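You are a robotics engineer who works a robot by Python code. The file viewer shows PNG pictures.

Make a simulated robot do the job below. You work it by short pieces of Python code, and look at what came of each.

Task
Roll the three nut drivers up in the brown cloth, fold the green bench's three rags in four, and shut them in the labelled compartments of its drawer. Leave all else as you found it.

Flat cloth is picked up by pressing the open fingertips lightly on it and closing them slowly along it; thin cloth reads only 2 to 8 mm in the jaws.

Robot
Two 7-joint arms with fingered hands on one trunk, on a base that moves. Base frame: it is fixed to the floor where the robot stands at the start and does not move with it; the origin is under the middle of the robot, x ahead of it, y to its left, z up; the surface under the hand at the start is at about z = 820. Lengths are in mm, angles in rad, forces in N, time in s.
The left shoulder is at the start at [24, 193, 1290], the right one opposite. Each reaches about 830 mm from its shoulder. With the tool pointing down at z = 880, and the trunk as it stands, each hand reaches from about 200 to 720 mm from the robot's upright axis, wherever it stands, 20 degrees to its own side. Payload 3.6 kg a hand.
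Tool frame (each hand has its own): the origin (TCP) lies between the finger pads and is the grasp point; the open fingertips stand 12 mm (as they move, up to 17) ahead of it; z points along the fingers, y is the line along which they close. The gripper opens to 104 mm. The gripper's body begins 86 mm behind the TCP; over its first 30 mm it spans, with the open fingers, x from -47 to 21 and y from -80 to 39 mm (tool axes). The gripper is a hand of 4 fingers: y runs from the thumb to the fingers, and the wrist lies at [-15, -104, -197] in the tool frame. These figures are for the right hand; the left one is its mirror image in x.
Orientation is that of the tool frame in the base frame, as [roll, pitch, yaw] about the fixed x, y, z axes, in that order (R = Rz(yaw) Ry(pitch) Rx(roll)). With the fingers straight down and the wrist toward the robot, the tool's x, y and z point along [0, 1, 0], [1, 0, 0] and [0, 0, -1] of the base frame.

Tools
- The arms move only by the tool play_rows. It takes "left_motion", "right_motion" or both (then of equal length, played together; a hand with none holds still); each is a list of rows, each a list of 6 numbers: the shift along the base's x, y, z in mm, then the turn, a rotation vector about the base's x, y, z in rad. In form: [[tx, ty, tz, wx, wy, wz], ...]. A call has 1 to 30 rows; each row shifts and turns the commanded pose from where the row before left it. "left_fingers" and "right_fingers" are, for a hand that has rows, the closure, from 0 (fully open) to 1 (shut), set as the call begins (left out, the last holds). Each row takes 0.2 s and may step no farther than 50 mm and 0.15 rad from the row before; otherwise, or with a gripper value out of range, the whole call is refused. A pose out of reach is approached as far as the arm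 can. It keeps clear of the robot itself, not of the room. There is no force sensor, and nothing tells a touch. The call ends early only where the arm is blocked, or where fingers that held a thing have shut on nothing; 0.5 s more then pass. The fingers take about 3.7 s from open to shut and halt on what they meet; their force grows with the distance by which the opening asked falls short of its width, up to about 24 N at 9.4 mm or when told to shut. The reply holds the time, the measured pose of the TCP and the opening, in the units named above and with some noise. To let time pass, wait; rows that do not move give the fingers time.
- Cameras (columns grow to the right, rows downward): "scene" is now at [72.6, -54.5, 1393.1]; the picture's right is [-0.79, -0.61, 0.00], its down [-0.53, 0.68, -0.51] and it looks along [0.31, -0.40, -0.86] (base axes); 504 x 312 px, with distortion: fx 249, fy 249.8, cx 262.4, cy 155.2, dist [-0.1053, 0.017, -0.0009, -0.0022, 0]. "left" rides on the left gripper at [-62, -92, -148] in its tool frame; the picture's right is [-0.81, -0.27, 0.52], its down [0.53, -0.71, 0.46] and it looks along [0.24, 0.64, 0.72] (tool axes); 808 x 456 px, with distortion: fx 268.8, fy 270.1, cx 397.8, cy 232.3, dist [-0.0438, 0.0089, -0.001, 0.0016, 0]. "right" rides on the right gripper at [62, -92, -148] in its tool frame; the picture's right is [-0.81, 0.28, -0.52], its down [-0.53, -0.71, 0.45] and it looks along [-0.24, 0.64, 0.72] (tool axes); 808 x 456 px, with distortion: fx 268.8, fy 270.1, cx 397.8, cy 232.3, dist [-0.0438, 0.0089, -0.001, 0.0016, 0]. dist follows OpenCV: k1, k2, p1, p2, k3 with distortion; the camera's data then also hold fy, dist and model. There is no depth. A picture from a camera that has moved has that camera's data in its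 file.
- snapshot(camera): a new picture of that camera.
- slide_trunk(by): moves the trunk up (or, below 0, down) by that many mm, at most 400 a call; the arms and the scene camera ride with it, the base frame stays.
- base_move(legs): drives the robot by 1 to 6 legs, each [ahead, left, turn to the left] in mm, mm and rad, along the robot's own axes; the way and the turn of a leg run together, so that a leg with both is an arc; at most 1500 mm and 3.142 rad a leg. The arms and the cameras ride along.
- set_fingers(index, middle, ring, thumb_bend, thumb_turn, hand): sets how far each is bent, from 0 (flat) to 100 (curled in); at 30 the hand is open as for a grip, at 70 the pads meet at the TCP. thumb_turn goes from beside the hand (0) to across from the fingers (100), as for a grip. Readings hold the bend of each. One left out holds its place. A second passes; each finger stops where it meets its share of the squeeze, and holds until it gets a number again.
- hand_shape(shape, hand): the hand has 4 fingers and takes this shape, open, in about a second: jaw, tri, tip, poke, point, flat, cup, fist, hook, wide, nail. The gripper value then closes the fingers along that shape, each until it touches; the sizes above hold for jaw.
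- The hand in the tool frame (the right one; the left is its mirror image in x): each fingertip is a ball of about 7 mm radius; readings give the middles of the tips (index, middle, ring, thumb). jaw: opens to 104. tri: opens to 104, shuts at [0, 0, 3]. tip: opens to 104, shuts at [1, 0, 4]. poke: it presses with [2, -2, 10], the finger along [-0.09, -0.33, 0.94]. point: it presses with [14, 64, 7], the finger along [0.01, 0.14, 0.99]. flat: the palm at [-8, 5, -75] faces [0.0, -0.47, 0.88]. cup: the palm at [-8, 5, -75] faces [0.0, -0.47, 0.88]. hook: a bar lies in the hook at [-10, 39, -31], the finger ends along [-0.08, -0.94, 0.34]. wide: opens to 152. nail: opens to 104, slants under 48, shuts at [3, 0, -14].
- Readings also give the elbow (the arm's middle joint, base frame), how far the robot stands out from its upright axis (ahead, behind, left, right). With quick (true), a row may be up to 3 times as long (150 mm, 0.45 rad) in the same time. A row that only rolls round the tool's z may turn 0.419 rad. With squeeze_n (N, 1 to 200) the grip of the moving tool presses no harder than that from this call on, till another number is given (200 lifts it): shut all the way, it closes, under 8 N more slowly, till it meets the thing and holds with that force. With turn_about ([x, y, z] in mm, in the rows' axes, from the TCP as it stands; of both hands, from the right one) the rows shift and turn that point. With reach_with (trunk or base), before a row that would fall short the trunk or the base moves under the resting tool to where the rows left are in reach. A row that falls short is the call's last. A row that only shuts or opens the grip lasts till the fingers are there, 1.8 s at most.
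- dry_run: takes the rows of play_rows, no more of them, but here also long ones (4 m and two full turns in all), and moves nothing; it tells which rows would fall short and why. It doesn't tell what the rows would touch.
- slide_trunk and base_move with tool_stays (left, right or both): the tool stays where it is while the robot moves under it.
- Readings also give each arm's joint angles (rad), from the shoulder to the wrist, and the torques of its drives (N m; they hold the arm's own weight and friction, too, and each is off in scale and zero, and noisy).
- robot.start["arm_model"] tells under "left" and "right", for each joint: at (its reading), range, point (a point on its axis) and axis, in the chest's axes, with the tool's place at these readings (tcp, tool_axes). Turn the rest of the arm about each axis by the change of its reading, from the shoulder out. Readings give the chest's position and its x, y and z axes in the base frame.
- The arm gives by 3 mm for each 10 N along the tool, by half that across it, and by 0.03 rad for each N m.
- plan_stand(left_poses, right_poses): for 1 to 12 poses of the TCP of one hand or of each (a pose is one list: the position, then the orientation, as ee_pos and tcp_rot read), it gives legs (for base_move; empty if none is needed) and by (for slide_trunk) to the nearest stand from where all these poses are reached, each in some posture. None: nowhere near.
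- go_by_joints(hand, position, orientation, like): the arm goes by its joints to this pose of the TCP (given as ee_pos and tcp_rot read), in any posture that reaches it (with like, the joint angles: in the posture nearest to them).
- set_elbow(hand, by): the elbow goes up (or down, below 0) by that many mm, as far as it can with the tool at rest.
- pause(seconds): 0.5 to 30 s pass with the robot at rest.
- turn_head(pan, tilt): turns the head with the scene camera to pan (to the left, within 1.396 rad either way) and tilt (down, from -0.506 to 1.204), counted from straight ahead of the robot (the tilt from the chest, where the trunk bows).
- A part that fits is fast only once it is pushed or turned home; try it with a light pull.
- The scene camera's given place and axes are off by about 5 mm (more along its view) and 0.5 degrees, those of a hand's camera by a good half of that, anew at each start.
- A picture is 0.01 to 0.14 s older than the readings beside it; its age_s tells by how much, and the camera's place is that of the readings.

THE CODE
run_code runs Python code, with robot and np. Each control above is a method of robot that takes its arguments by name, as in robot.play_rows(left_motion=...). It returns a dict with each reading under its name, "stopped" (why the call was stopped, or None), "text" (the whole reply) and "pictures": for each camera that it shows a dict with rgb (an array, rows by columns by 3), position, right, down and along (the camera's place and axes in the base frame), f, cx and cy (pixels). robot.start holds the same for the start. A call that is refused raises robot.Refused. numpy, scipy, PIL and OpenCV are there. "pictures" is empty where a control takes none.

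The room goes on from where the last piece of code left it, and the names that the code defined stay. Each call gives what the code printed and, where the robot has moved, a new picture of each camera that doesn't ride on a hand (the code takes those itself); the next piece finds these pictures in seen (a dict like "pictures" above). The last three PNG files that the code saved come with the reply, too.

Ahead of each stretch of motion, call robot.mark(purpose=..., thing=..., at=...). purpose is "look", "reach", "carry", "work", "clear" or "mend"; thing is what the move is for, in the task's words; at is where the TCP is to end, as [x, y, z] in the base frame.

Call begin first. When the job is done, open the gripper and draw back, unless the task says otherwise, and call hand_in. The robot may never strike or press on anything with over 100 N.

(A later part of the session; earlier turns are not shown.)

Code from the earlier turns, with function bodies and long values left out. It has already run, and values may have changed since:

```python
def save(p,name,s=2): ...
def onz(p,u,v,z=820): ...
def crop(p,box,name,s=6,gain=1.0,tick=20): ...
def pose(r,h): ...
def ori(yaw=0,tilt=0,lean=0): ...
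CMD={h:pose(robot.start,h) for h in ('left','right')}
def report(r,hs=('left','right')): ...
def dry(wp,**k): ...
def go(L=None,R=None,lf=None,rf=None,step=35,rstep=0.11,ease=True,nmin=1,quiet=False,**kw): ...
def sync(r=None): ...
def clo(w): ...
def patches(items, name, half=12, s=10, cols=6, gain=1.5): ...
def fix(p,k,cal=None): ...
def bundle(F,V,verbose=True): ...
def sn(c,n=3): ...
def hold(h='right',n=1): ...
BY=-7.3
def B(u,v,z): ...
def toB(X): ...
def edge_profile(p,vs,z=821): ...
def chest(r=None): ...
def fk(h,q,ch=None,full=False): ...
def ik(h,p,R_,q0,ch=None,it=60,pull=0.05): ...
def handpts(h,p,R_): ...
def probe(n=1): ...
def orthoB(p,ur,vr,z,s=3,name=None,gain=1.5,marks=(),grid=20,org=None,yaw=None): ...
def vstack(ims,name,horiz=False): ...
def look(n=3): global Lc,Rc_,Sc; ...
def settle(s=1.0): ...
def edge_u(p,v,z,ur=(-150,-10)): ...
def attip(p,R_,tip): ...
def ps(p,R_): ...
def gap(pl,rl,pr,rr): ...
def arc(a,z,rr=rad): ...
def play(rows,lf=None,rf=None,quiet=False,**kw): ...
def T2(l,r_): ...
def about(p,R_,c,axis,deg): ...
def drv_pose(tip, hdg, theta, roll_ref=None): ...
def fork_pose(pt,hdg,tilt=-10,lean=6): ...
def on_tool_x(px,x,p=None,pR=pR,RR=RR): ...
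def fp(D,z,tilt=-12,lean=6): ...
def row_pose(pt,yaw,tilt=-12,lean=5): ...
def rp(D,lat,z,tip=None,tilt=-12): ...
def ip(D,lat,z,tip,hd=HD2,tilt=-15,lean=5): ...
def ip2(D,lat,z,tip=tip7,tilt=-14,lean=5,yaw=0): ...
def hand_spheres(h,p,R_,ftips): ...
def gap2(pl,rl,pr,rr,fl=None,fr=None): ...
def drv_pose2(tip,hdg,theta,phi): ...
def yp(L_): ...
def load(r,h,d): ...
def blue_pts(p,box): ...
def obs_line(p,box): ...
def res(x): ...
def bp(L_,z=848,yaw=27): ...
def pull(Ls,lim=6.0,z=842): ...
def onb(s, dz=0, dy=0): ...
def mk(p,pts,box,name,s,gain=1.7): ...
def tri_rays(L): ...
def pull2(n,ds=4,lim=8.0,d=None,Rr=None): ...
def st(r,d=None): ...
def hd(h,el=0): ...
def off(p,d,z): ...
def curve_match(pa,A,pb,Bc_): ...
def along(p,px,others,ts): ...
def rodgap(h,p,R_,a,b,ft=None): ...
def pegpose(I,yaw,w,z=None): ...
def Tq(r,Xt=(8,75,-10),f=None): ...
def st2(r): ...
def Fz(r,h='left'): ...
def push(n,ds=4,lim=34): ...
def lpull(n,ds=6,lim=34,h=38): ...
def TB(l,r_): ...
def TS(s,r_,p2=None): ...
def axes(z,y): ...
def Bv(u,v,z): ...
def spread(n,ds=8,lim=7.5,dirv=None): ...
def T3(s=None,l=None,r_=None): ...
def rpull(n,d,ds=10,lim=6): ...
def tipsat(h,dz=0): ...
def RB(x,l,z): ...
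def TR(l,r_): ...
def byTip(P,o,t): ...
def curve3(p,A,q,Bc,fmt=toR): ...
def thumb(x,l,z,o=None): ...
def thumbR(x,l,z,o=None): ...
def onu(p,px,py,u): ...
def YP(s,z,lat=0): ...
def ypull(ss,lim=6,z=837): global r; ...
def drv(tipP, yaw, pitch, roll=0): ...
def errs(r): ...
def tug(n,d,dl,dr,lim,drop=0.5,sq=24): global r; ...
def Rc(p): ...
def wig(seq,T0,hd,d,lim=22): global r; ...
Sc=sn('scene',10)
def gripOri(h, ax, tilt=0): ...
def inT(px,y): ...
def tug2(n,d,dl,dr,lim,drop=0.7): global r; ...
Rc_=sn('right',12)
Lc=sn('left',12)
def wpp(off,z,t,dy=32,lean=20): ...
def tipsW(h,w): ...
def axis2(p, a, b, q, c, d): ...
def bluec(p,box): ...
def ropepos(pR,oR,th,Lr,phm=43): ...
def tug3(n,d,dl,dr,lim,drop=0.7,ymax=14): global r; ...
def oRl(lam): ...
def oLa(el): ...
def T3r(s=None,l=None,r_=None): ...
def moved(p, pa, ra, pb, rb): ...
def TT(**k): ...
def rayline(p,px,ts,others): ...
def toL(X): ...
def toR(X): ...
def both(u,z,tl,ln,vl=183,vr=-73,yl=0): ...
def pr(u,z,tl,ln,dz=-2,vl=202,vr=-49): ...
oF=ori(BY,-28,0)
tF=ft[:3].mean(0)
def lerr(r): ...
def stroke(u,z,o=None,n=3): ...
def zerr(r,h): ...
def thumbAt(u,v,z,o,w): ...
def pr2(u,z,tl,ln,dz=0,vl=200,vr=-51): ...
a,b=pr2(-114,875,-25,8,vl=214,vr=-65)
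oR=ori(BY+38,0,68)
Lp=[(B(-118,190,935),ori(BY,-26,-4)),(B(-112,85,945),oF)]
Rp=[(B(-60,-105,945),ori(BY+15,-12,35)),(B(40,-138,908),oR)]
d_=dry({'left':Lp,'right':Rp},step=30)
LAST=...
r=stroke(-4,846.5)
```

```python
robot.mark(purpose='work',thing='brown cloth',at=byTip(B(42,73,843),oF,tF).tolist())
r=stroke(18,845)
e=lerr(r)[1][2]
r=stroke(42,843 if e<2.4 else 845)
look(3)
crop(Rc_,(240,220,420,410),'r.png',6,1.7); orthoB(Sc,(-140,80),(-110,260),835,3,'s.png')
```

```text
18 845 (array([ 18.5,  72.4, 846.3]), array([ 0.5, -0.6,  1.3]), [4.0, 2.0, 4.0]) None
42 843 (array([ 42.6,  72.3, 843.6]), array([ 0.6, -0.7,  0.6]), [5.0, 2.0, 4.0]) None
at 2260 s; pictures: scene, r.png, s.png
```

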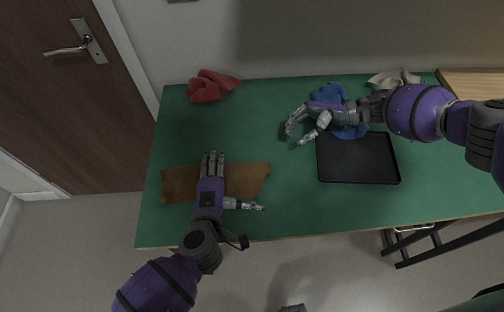

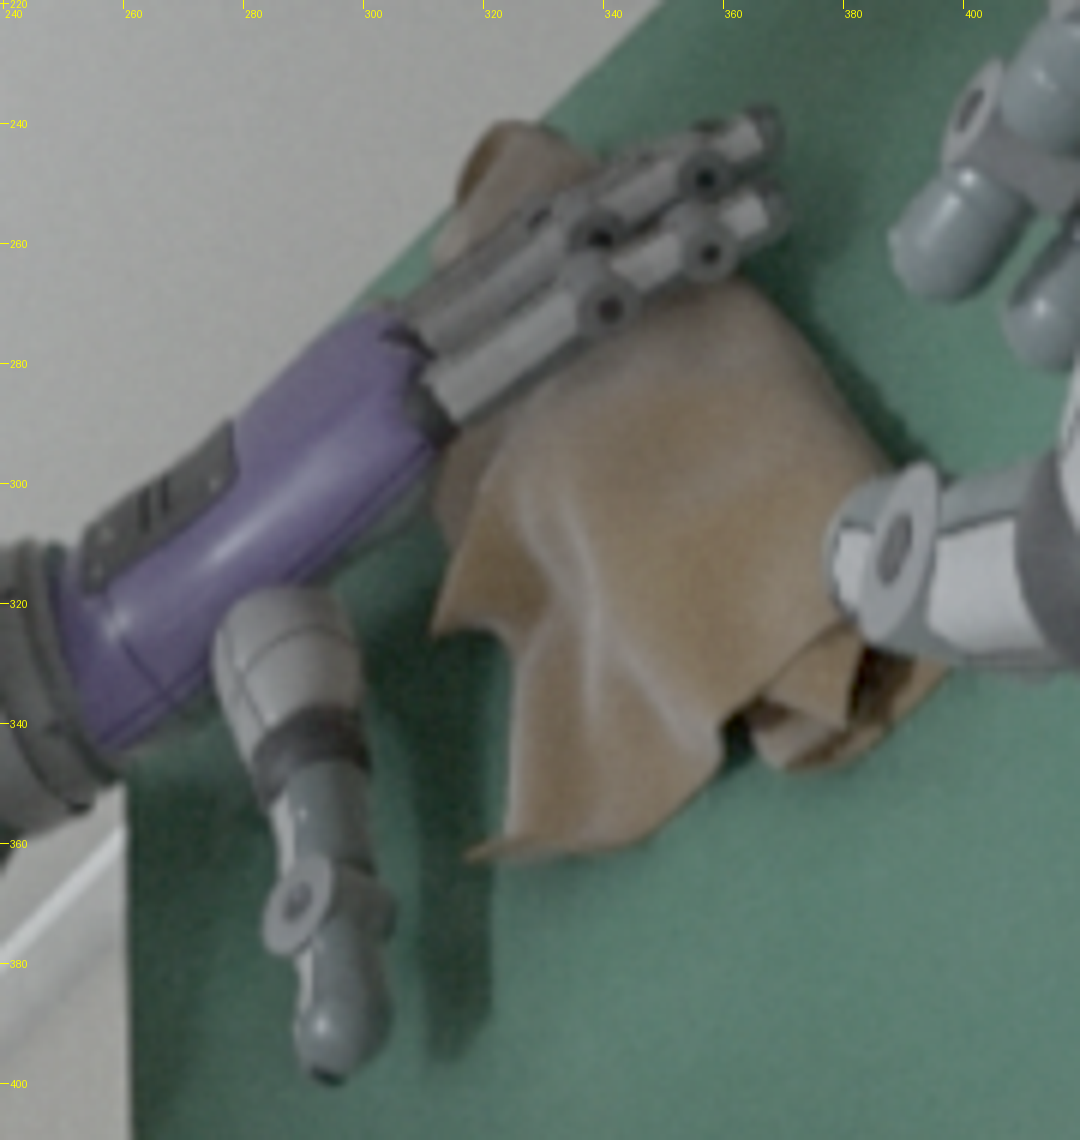

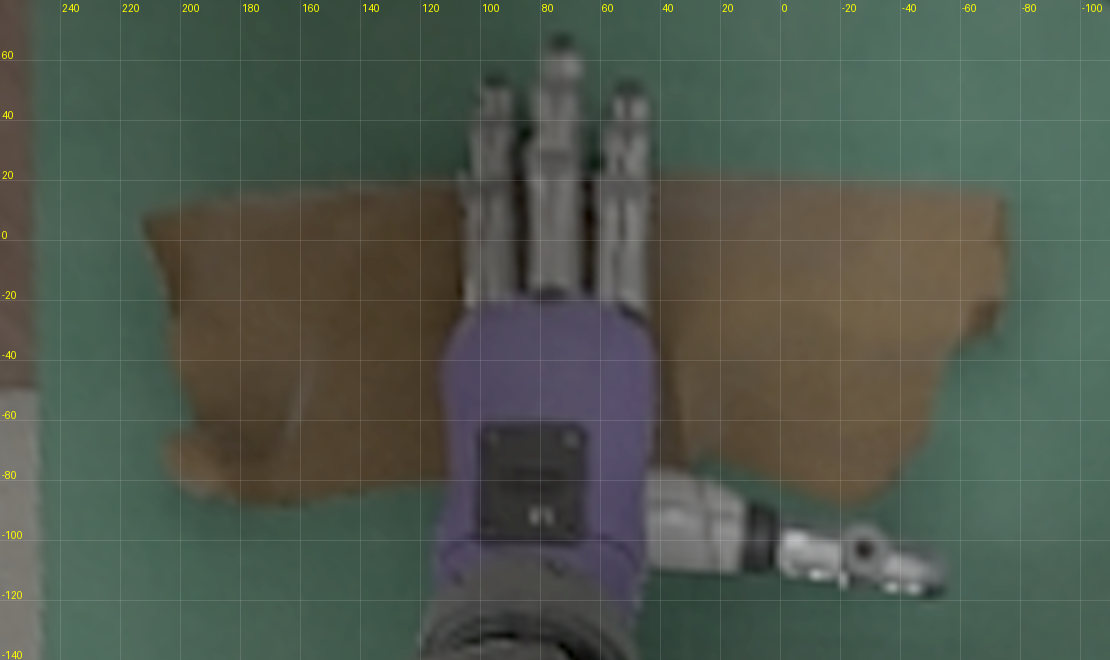

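```python
robot.mark(purpose='work',thing='brown cloth',at=byTip(B(92,73,838),oF,tF).tolist())
r=stroke(52,840.5); e=lerr(r)[1][2]
z=840.5-(1.5 if e<1.3 else 0)
r=stroke(72,z); e=lerr(r)[1][2]
z=z-(1.5 if e<1.3 else 0)
r=stroke(92,z)
look(3)
crop(Rc_,(260,200,440,400),'r.png',6,1.7); orthoB(Sc,(-120,100),(-110,260),835,3,'s.png')
```

```text
52 840.5 (array([ 53. ,  72.7, 841.2]), array([ 1. , -0.3,  0.7]), [5.0, 2.0, 4.0]) None
72 839.0 (array([ 72.6,  72.6, 840.1]), array([ 0.6, -0.4,  1.1]), [5.0, 2.0, 4.0]) None
92 837.5 (array([ 92.7,  72.7, 838.3]), array([ 0.7, -0.3,  0.8]), [5.0, 2.0, 4.0]) None
at 2263 s; pictures: scene, r.png, s.png
```

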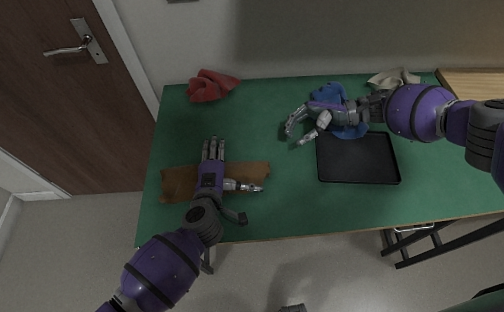

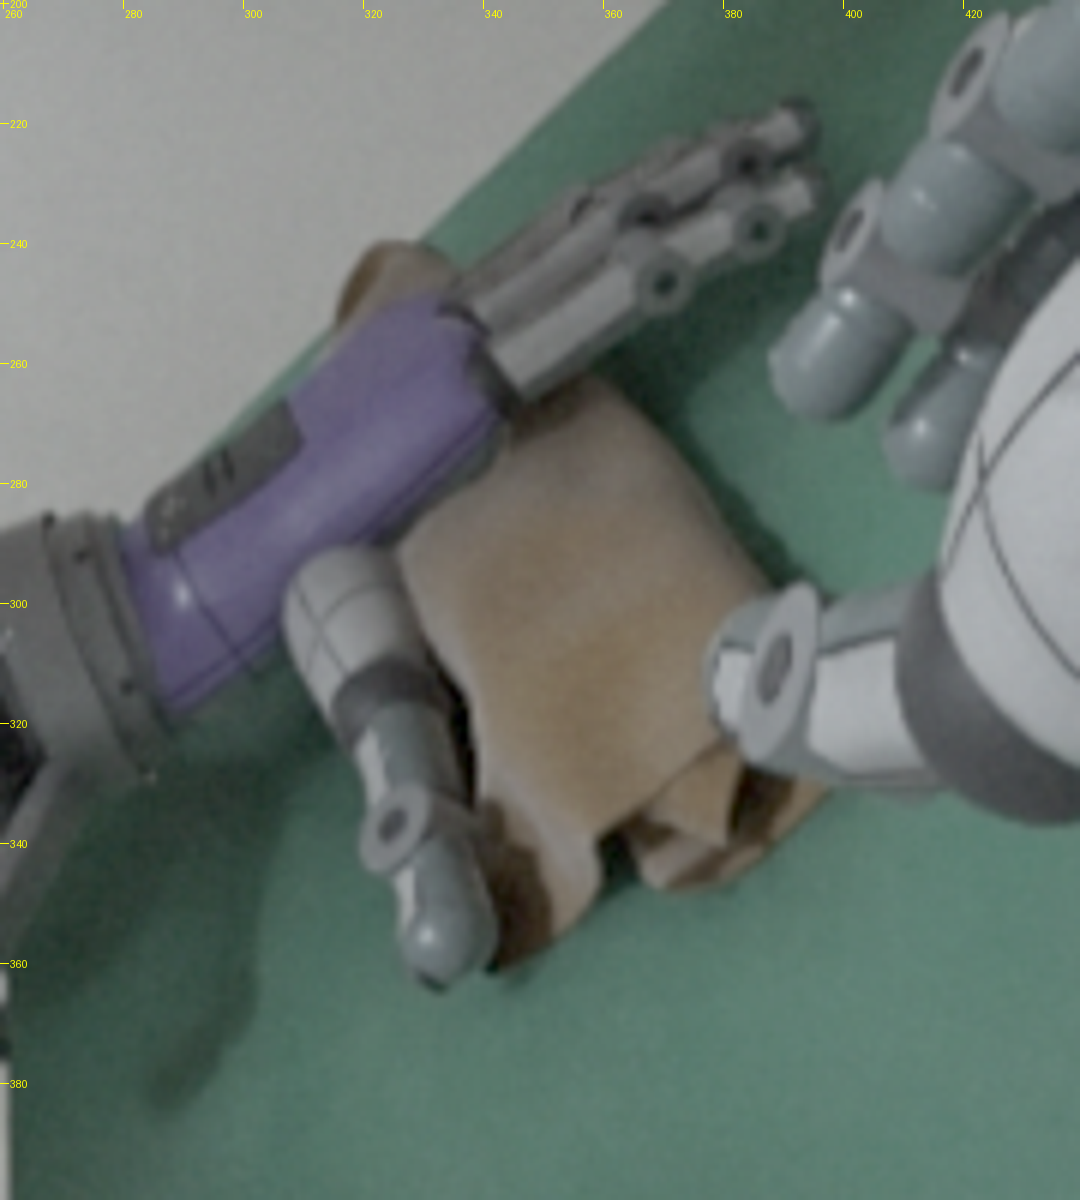

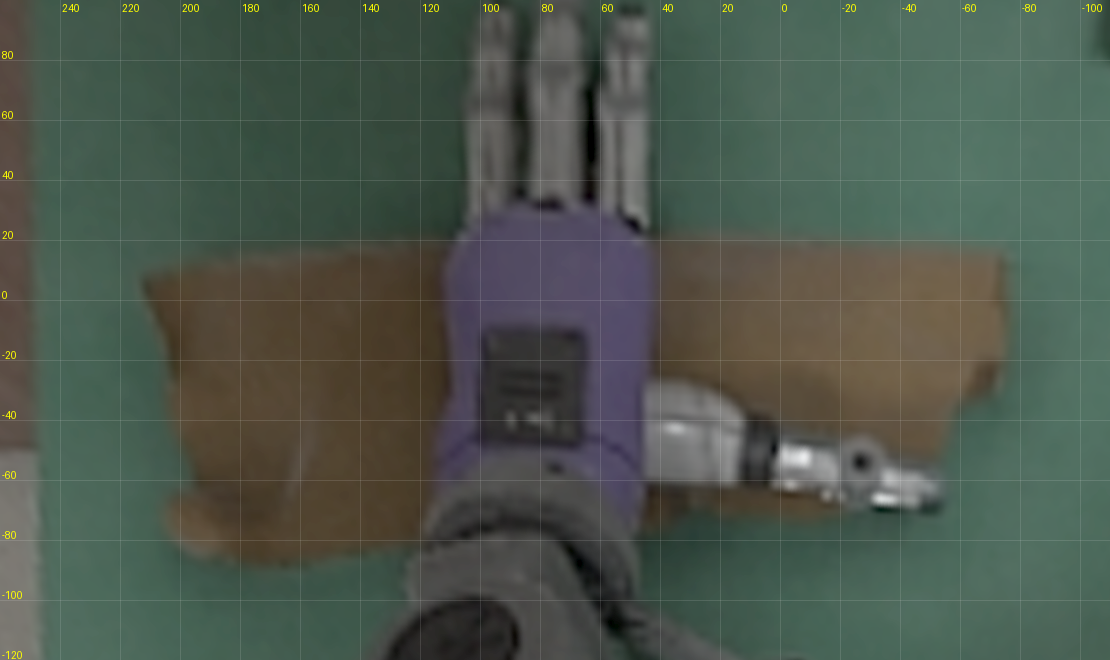

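```python
robot.mark(purpose='work',thing='brown cloth',at=byTip(B(8,73,866),oF,tF).tolist())
r=go(L=[(byTip(B(90,73,862),oF,tF),oF),(byTip(B(60,73,872),oF,tF),oF),(byTip(B(8,73,866),oF,tF),oF)],step=14,quiet=True); print(lerr(r))
look(3)
crop(Rc_,(240,220,420,410),'r.png',6,1.7); orthoB(Sc,(-120,100),(-110,260),835,3,'s.png'); crop(Lc,(330,80,760,380),'l.png',3,1.7)
```

```text
(array([  9.2,  72.7, 866.8]), array([ 1.2, -0.3,  0.8]), [5.0, 2.0, 4.0])
at 2266 s; pictures: scene, r.png, s.png, l.png
```

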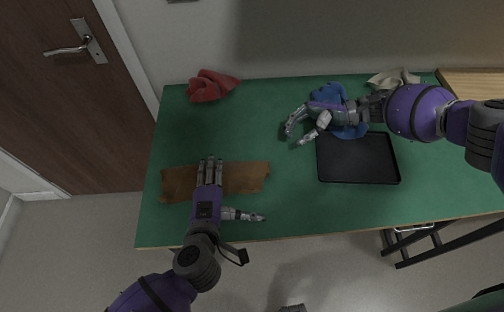

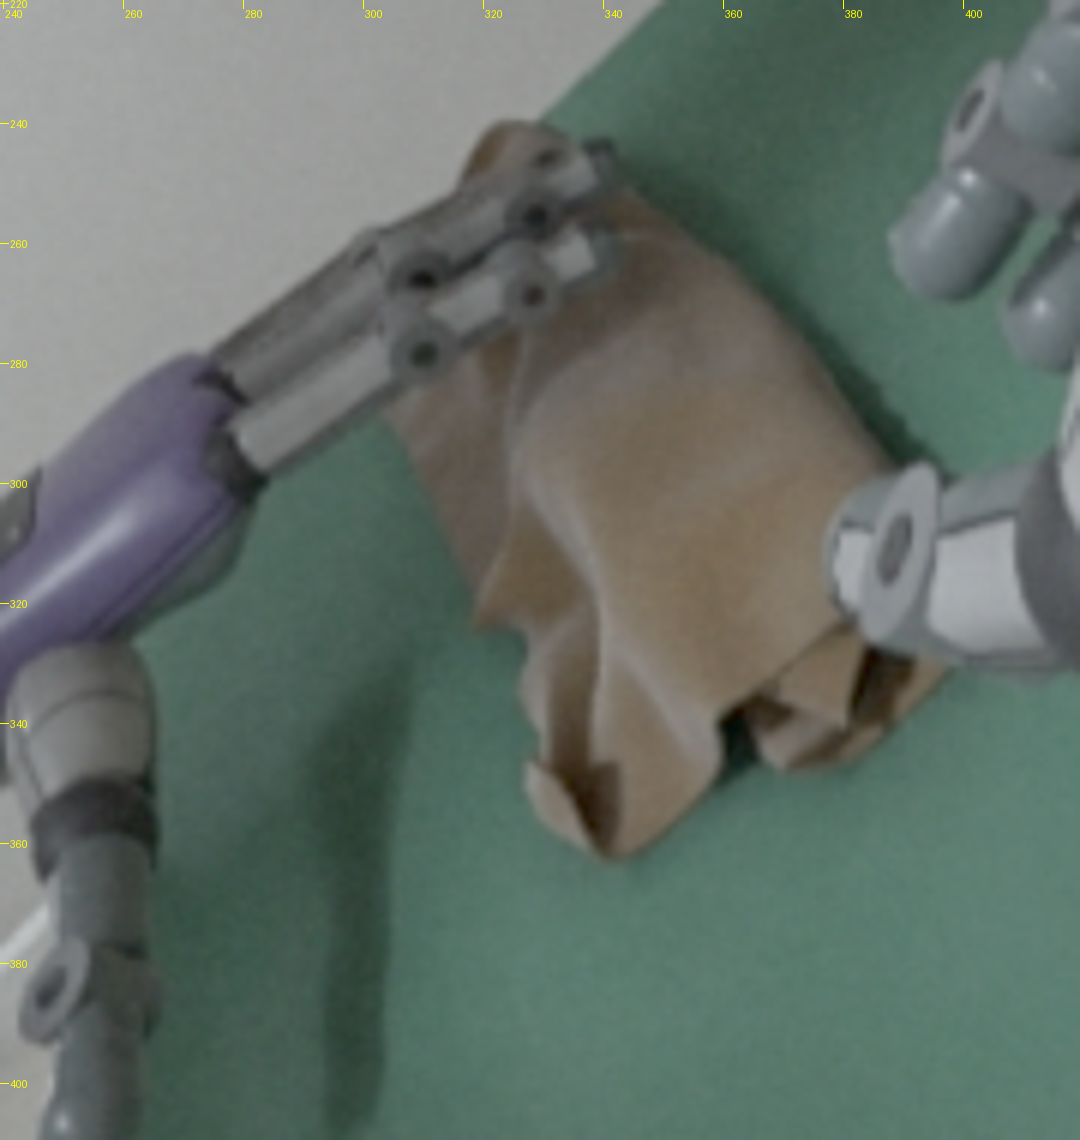

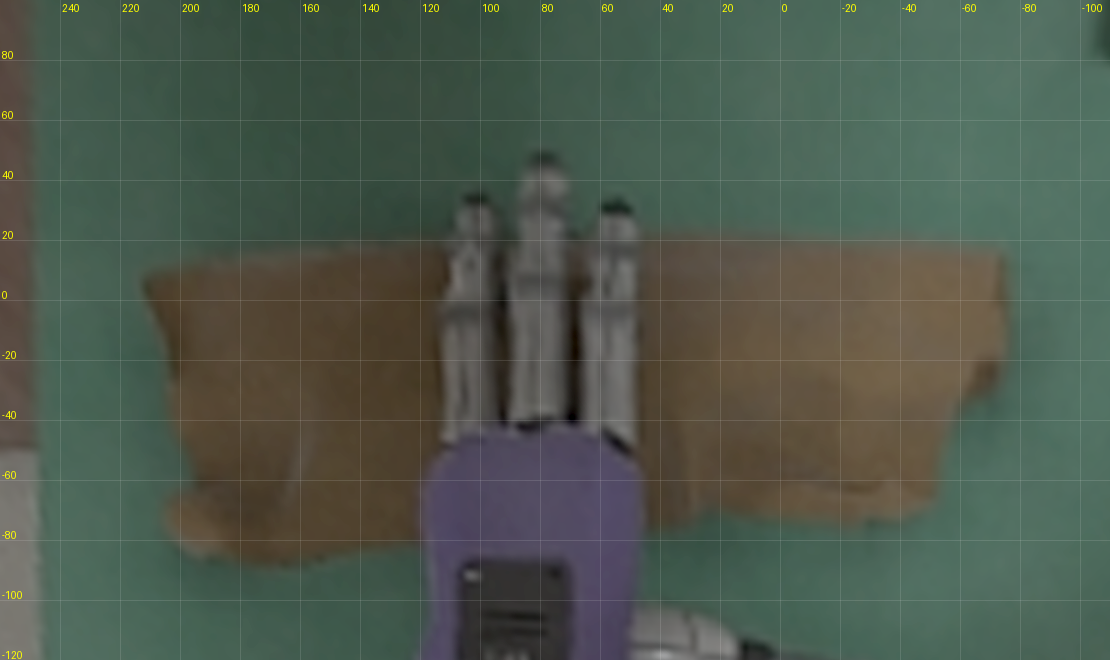

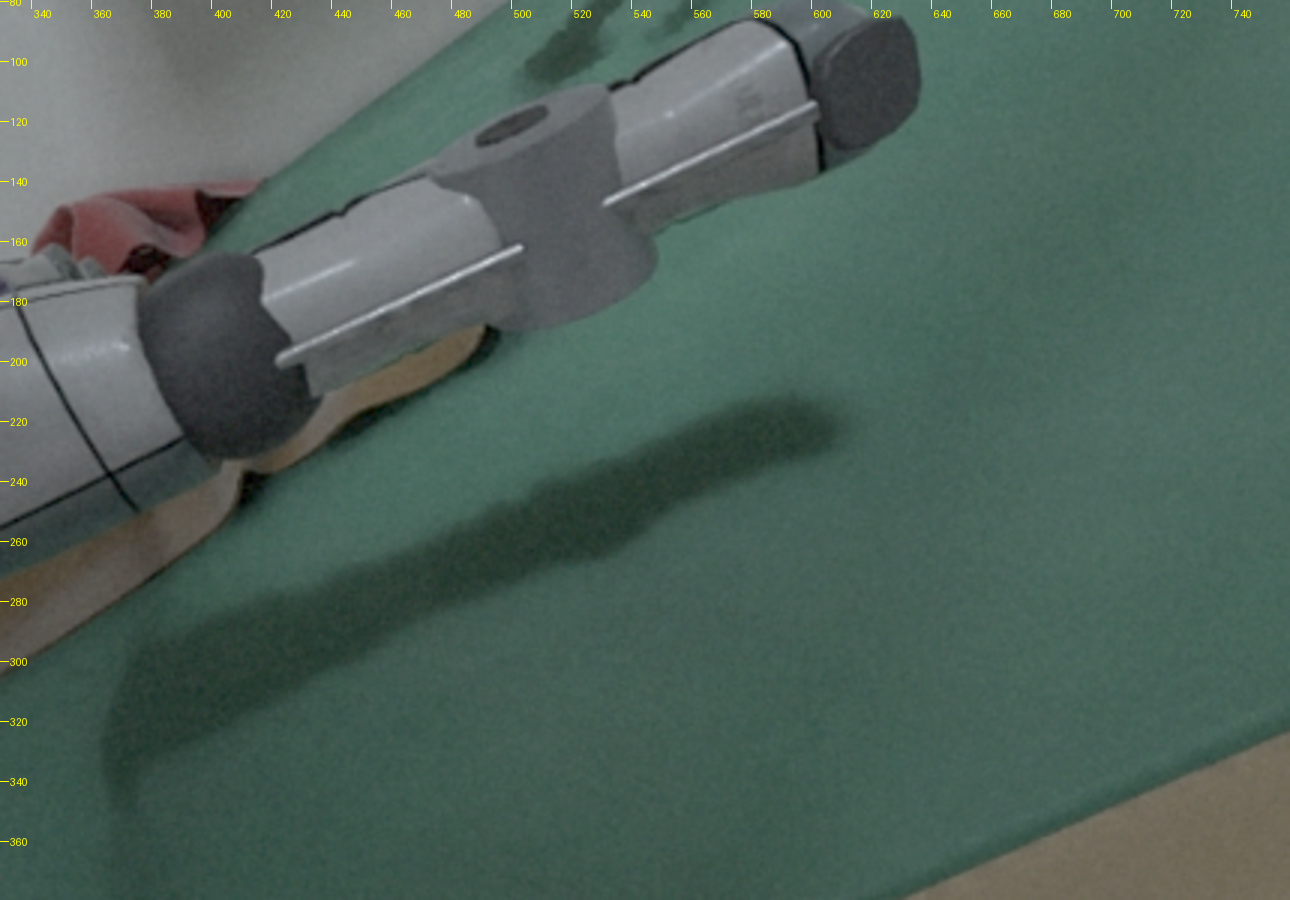

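```python
robot.mark(purpose='work',thing='brown cloth',at=byTip(B(4,73,844),oF,tF).tolist())
r=stroke(3,846); e=lerr(r)[1][2]; z=846
while e<1.7 and z>839:
    z-=2; r=stroke(3,z); e=lerr(r)[1][2]
look(3)
crop(Rc_,(240,220,420,410),'r.png',6,1.7)
```

```text
3 846 (array([  4.4,  73.2, 847.1]), array([1.4, 0.2, 1.1]), [5.0, 2.0, 4.0]) None
3 844 (array([  4.1,  73.3, 847. ]), array([1.1, 0.3, 3. ]), [5.0, 2.0, 4.0]) None
at 2268 s; pictures: scene, r.png
```

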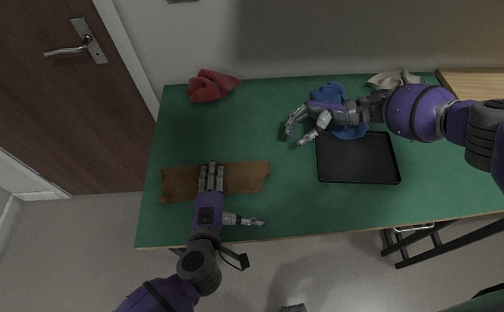

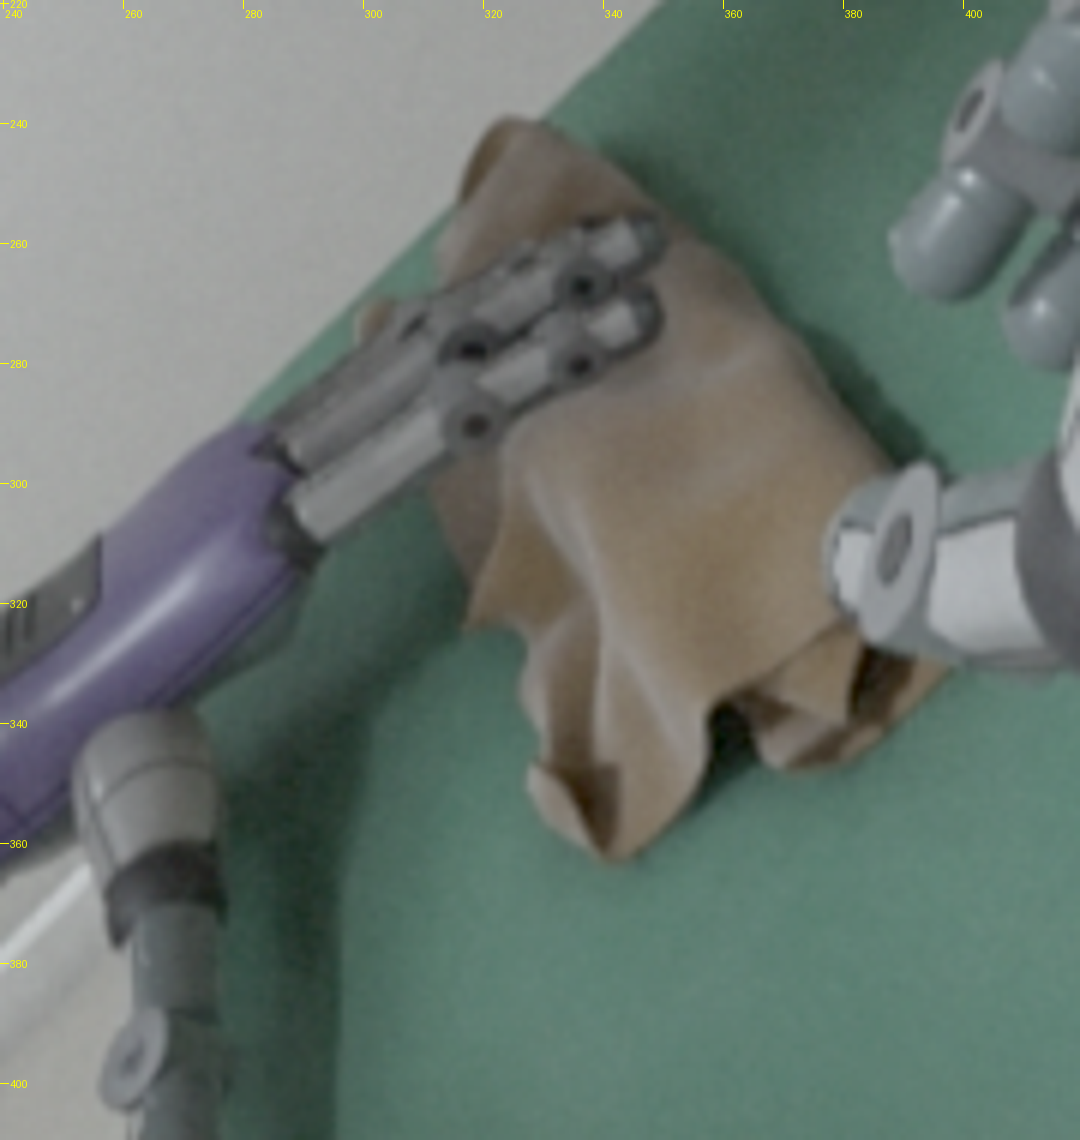

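```python
robot.mark(purpose='work',thing='brown cloth',at=byTip(B(80,73,837),oF,tF).tolist())
z=844
for u in (22,42,61,80):
    zr=lerr(LAST)[0][2]; e=lerr(LAST)[1][2]
    z=max(836.5,min(z,zr-3.5 if e>1.5 else z-3))
    r=stroke(u,z)
look(3)
crop(Rc_,(260,200,440,400),'r.png',6,1.7); orthoB(Sc,(-120,100),(-110,260),835,3,'s.png')
```

```text
22 843.5 (array([ 23.1,  72.9, 847.3]), array([ 1.1, -0.1,  3.8]), [2.0, 2.0, 4.0]) None
42 843.5 (array([ 43.4,  72.4, 845.9]), array([ 1.4, -0.6,  2.4]), [4.0, 2.0, 4.0]) None
61 842.4 (array([ 61.7,  73.6, 844.4]), array([0.7, 0.6, 2. ]), [4.0, 2.0, 4.0]) None
80 840.9 (array([ 81.1,  73.4, 841.5]), array([1.1, 0.4, 0.6]), [5.0, 2.0, 4.0]) None
at 2273 s; pictures: scene, r.png, s.png
```

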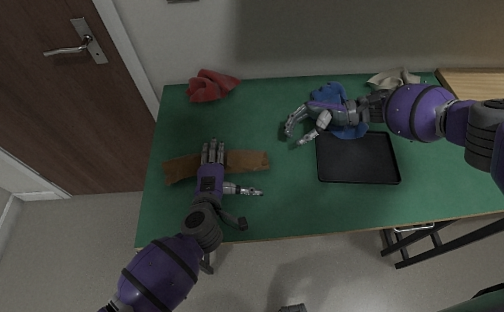

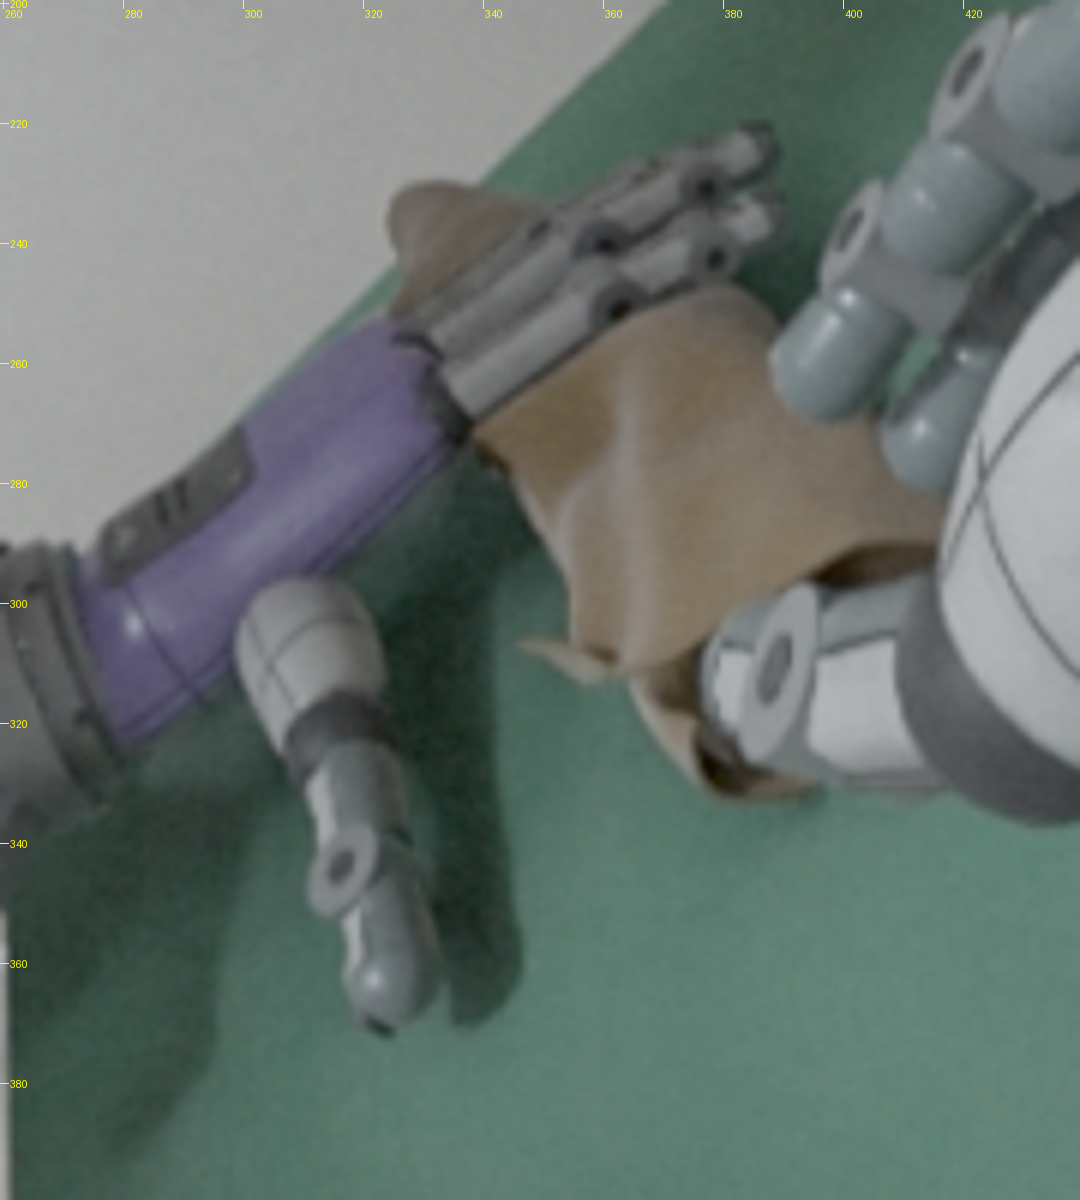

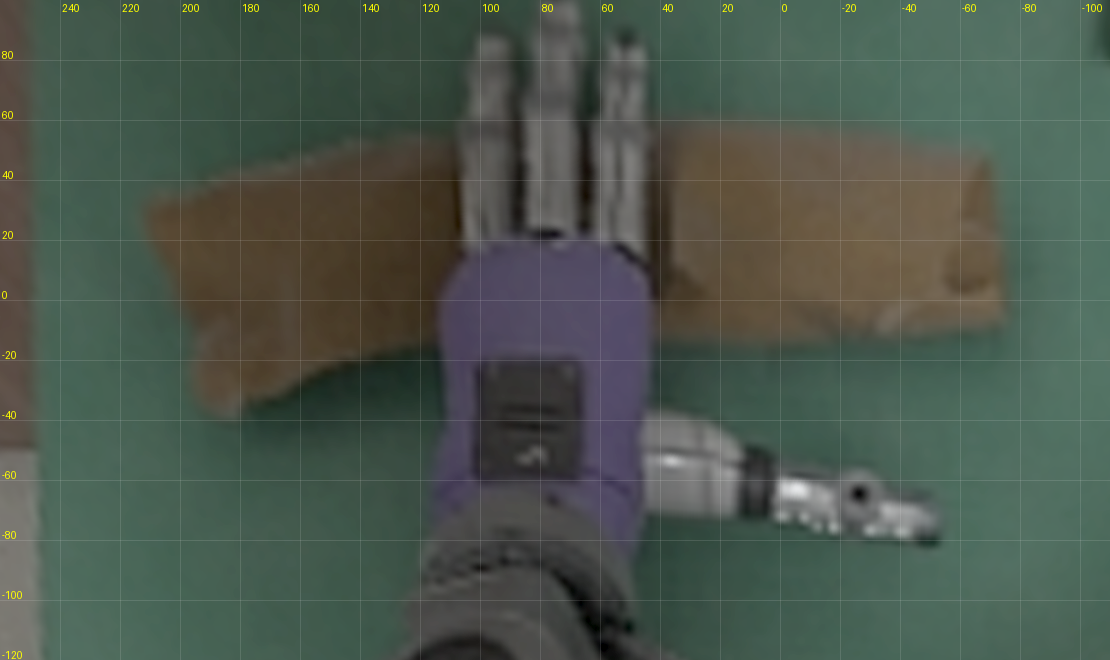

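```python
def stroke(u,z,v=82,o=None):
    o=oF if o is None else o
    r=go(L=[(byTip(B(u,v,z),o,tF),o)],step=5,quiet=True); print(u,z,lerr(r),r['stopped']); return r
oR=ori(BY+24,0,68)
Lp=[(byTip(B(80,73,862),oF,tF),oF),(byTip(B(55,78,872),oF,tF),oF),(byTip(B(32,82,864),oF,tF),oF)]
p0,o0=CMD['right']
Rp=[(B(65,-140,910),ori(BY+33,0,68)),(B(95,-141,910),ori(BY+28,0,68)),(B(122,-141,908),oR)]
d_=dry({'left':Lp,'right':Rp},step=14)
if 'every row' in d_['text']:
    robot.mark(purpose='work',thing='brown cloth',at=Lp[-1][0].tolist())
    r=go(L=Lp,R=Rp,step=14,quiet=True); print(lerr(r))
    look(3)
    crop(Rc_,(220,220,420,420),'r.png',6,1.7); orthoB(Sc,(-80,120),(-110,260),835,3,'s.png')
```

```text
dry 7 every row is in reach
left fingertips at the last pose, as now bent (base frame): [[524.0, 44.0, 863.0], [539.0, 64.0, 867.0], [531.0, 86.0, 864.0], [363.0, -33.0, 860.0]]
right fingertips at the last pose, as now bent (base frame): [[607.0, -157.0, 912.0], [608.0, -163.0, 896.0], [612.0, -173.0, 882.0], [571.0, -171.0, 906.0]]
(array([ 33.7,  82.2, 864.3]), array([1.7, 0.2, 0.3]), [5.0, 2.0, 4.0])
at 2275 s; pictures: scene, r.png, s.png
```

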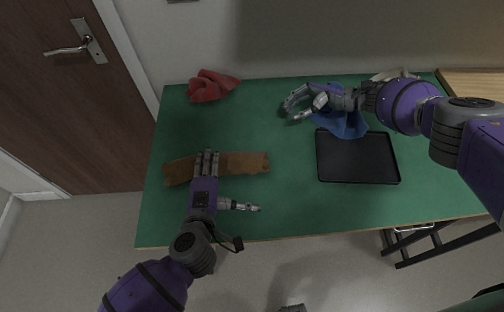

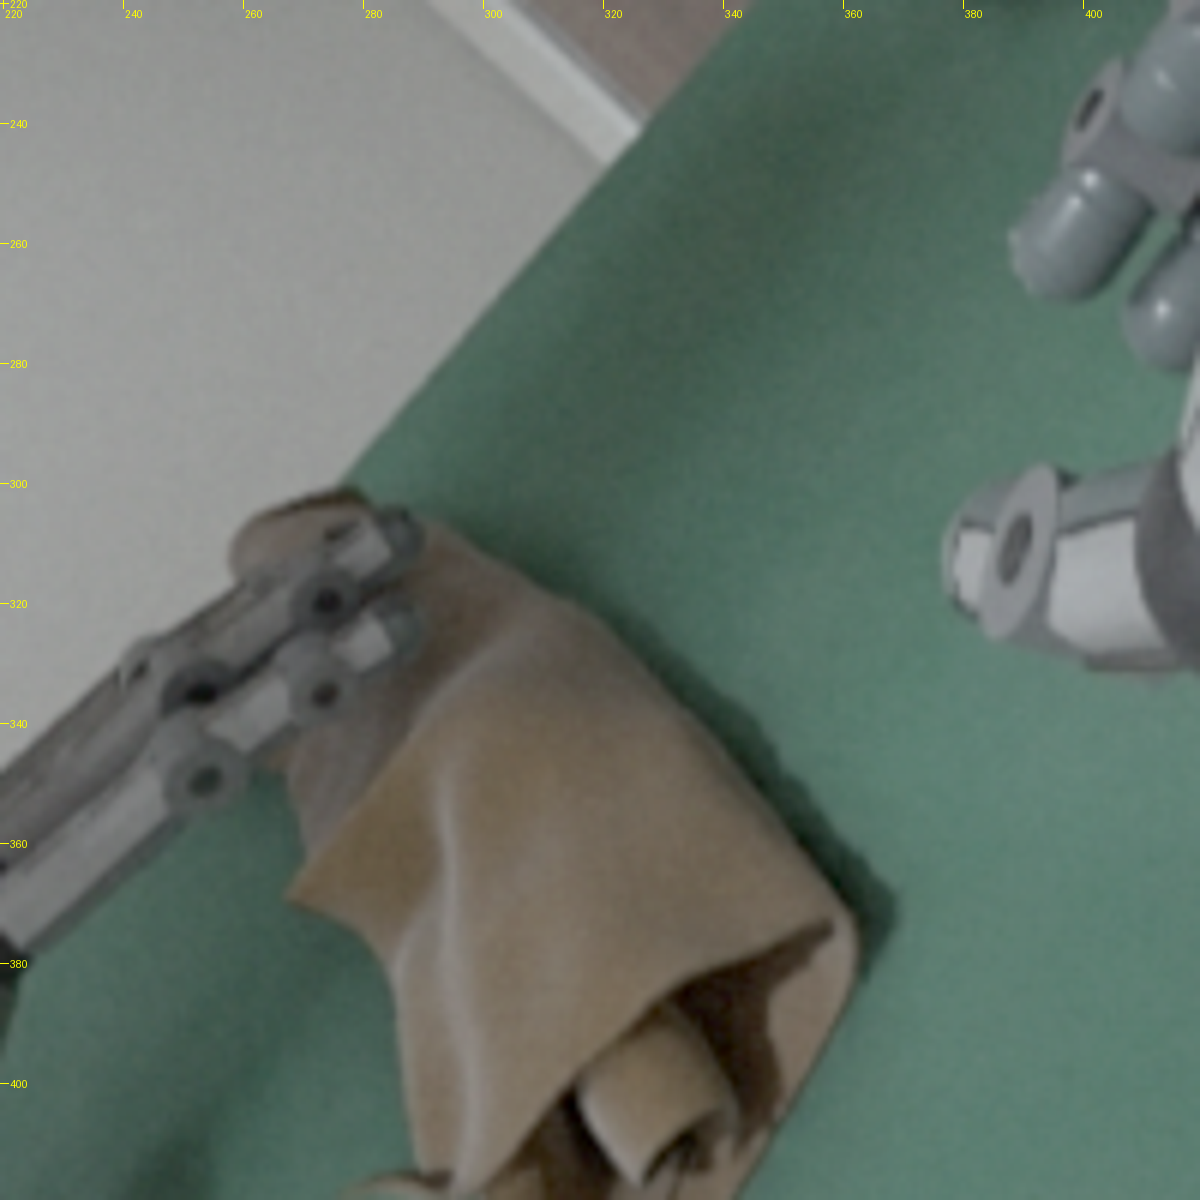

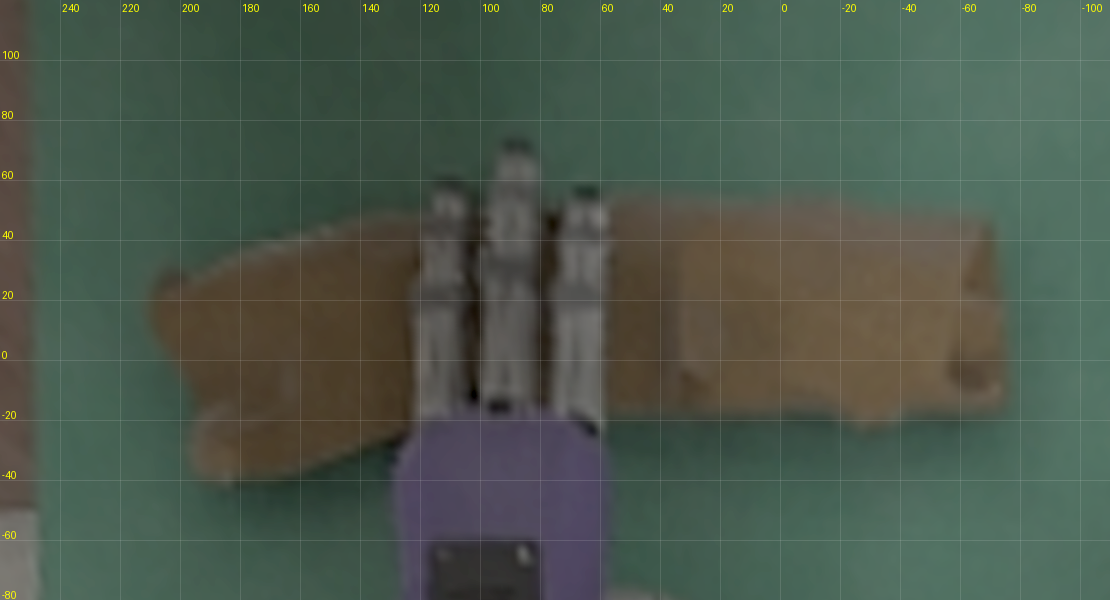

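```python
look(6)
crop(Rc_,(270,350,390,456),'r.png',10,2.2)
for px in [(362,372),(313,455),(316,398),(340,405),(330,385),(300,420)]:
    print(px,[np.round(toB(onz(Rc_,px[0],px[1],z)),0) for z in (822,835,848)])
print(toB(Rc_['position']))
```

```text
(362, 372) [array([ 51., -65., 822.]), array([ 53., -79., 835.]), array([ 55., -94., 848.])]
(313, 455) [array([-26., -72., 822.]), array([-19., -86., 835.]), array([ -12., -100.,  848.])]
(316, 398) [array([  1., -29., 822.]), array([  7., -46., 835.]), array([ 12., -62., 848.])]
(340, 405) [array([ 17., -65., 822.]), array([ 21., -80., 835.]), array([ 25., -94., 848.])]
(330, 385) [array([ 20., -36., 822.]), array([ 24., -52., 835.]), array([ 28., -68., 848.])]
(300, 420) [array([-23., -29., 822.]), array([-16., -45., 835.]), array([-10., -62., 848.])]
[  81.32365053 -284.95998061 1022.50934233]
at 2275 s; pictures: r.png
```

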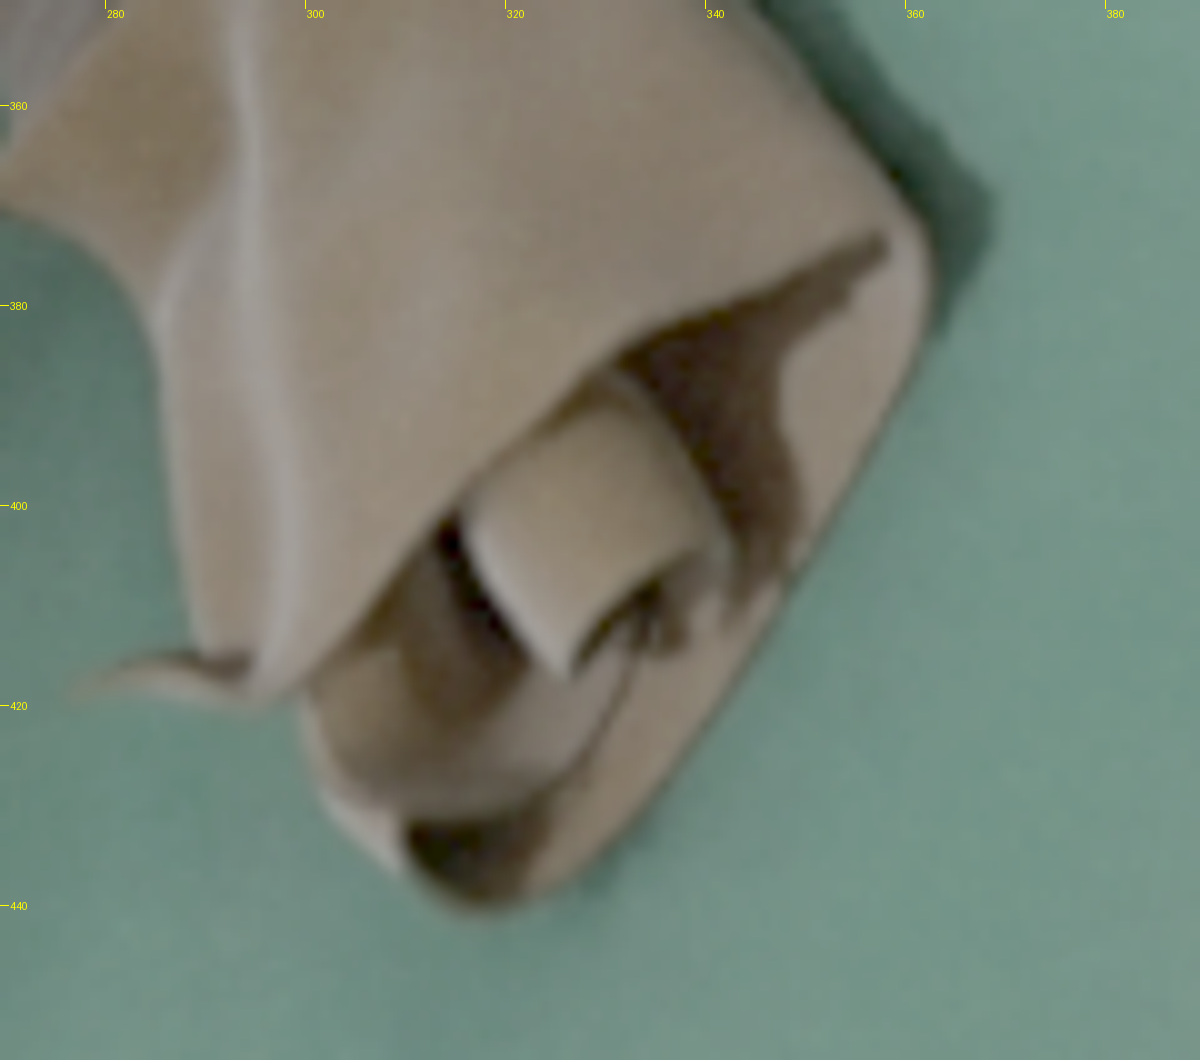

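```python
Rold=Rc_
robot.mark(purpose='mend',thing='brown cloth',at=B(-40,190,935).tolist())
Lp=[(byTip(B(32,85,905),oF,tF),oF),(B(-45,185,940),ori(BY,-20,-4))]
Rp=[(B(80,-130,935),ori(BY+18,-4,55)),(B(-30,-60,940),ori(BY,-12,12))]
d_=dry({'left':Lp,'right':Rp},step=30)
if 'every row' in d_['text']:
    r=go(L=Lp,R=Rp,step=30,rf=clo(44))
    r=robot.hand_shape(shape='jaw',hand='left'); LAST=r
    look(4)
    crop(Lc,(340,180,720,420),'l.png',4,1.7); crop(Rc_,(100,180,480,420),'r.png',4,1.7); orthoB(Sc,(-80,120),(-110,260),835,3,'s.png')
```

```text
dry 12 every row is in reach
left fingertips at the last pose, as now bent (base frame): [[544.0, 157.0, 989.0], [560.0, 177.0, 991.0], [552.0, 200.0, 987.0], [383.0, 85.0, 1014.0]]
right fingertips at the last pose, as now bent (base frame): [[469.0, -64.0, 941.0], [468.0, -80.0, 938.0], [467.0, -98.0, 938.0], [432.0, -66.0, 933.0]]
left pos [467.8 177.3 940.6] err [1.  0.7 0.6] rerr [ 0.2 -0.2  0.3] w 163.5 bend [5.0, 2.0, 4.0, 11.0, 1.0] elbow [114.0, 442.0, 1099.0]
right pos [450.9 -68.1 940.2] err [0.4 0.2 0.2] rerr [-0.1 -0.2 -0.1] w 40.3 bend [53.0, 53.0, 53.0, 55.0, 100.0] elbow [337.0, -363.0, 1229.0]
["left joints allow a turn about the tool's z of: [0.698, -1.92]", "right joints allow a turn about the tool's z of: [1.222, -6.109]"]
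at 2279 s; pictures: scene, l.png, r.png, s.png
```

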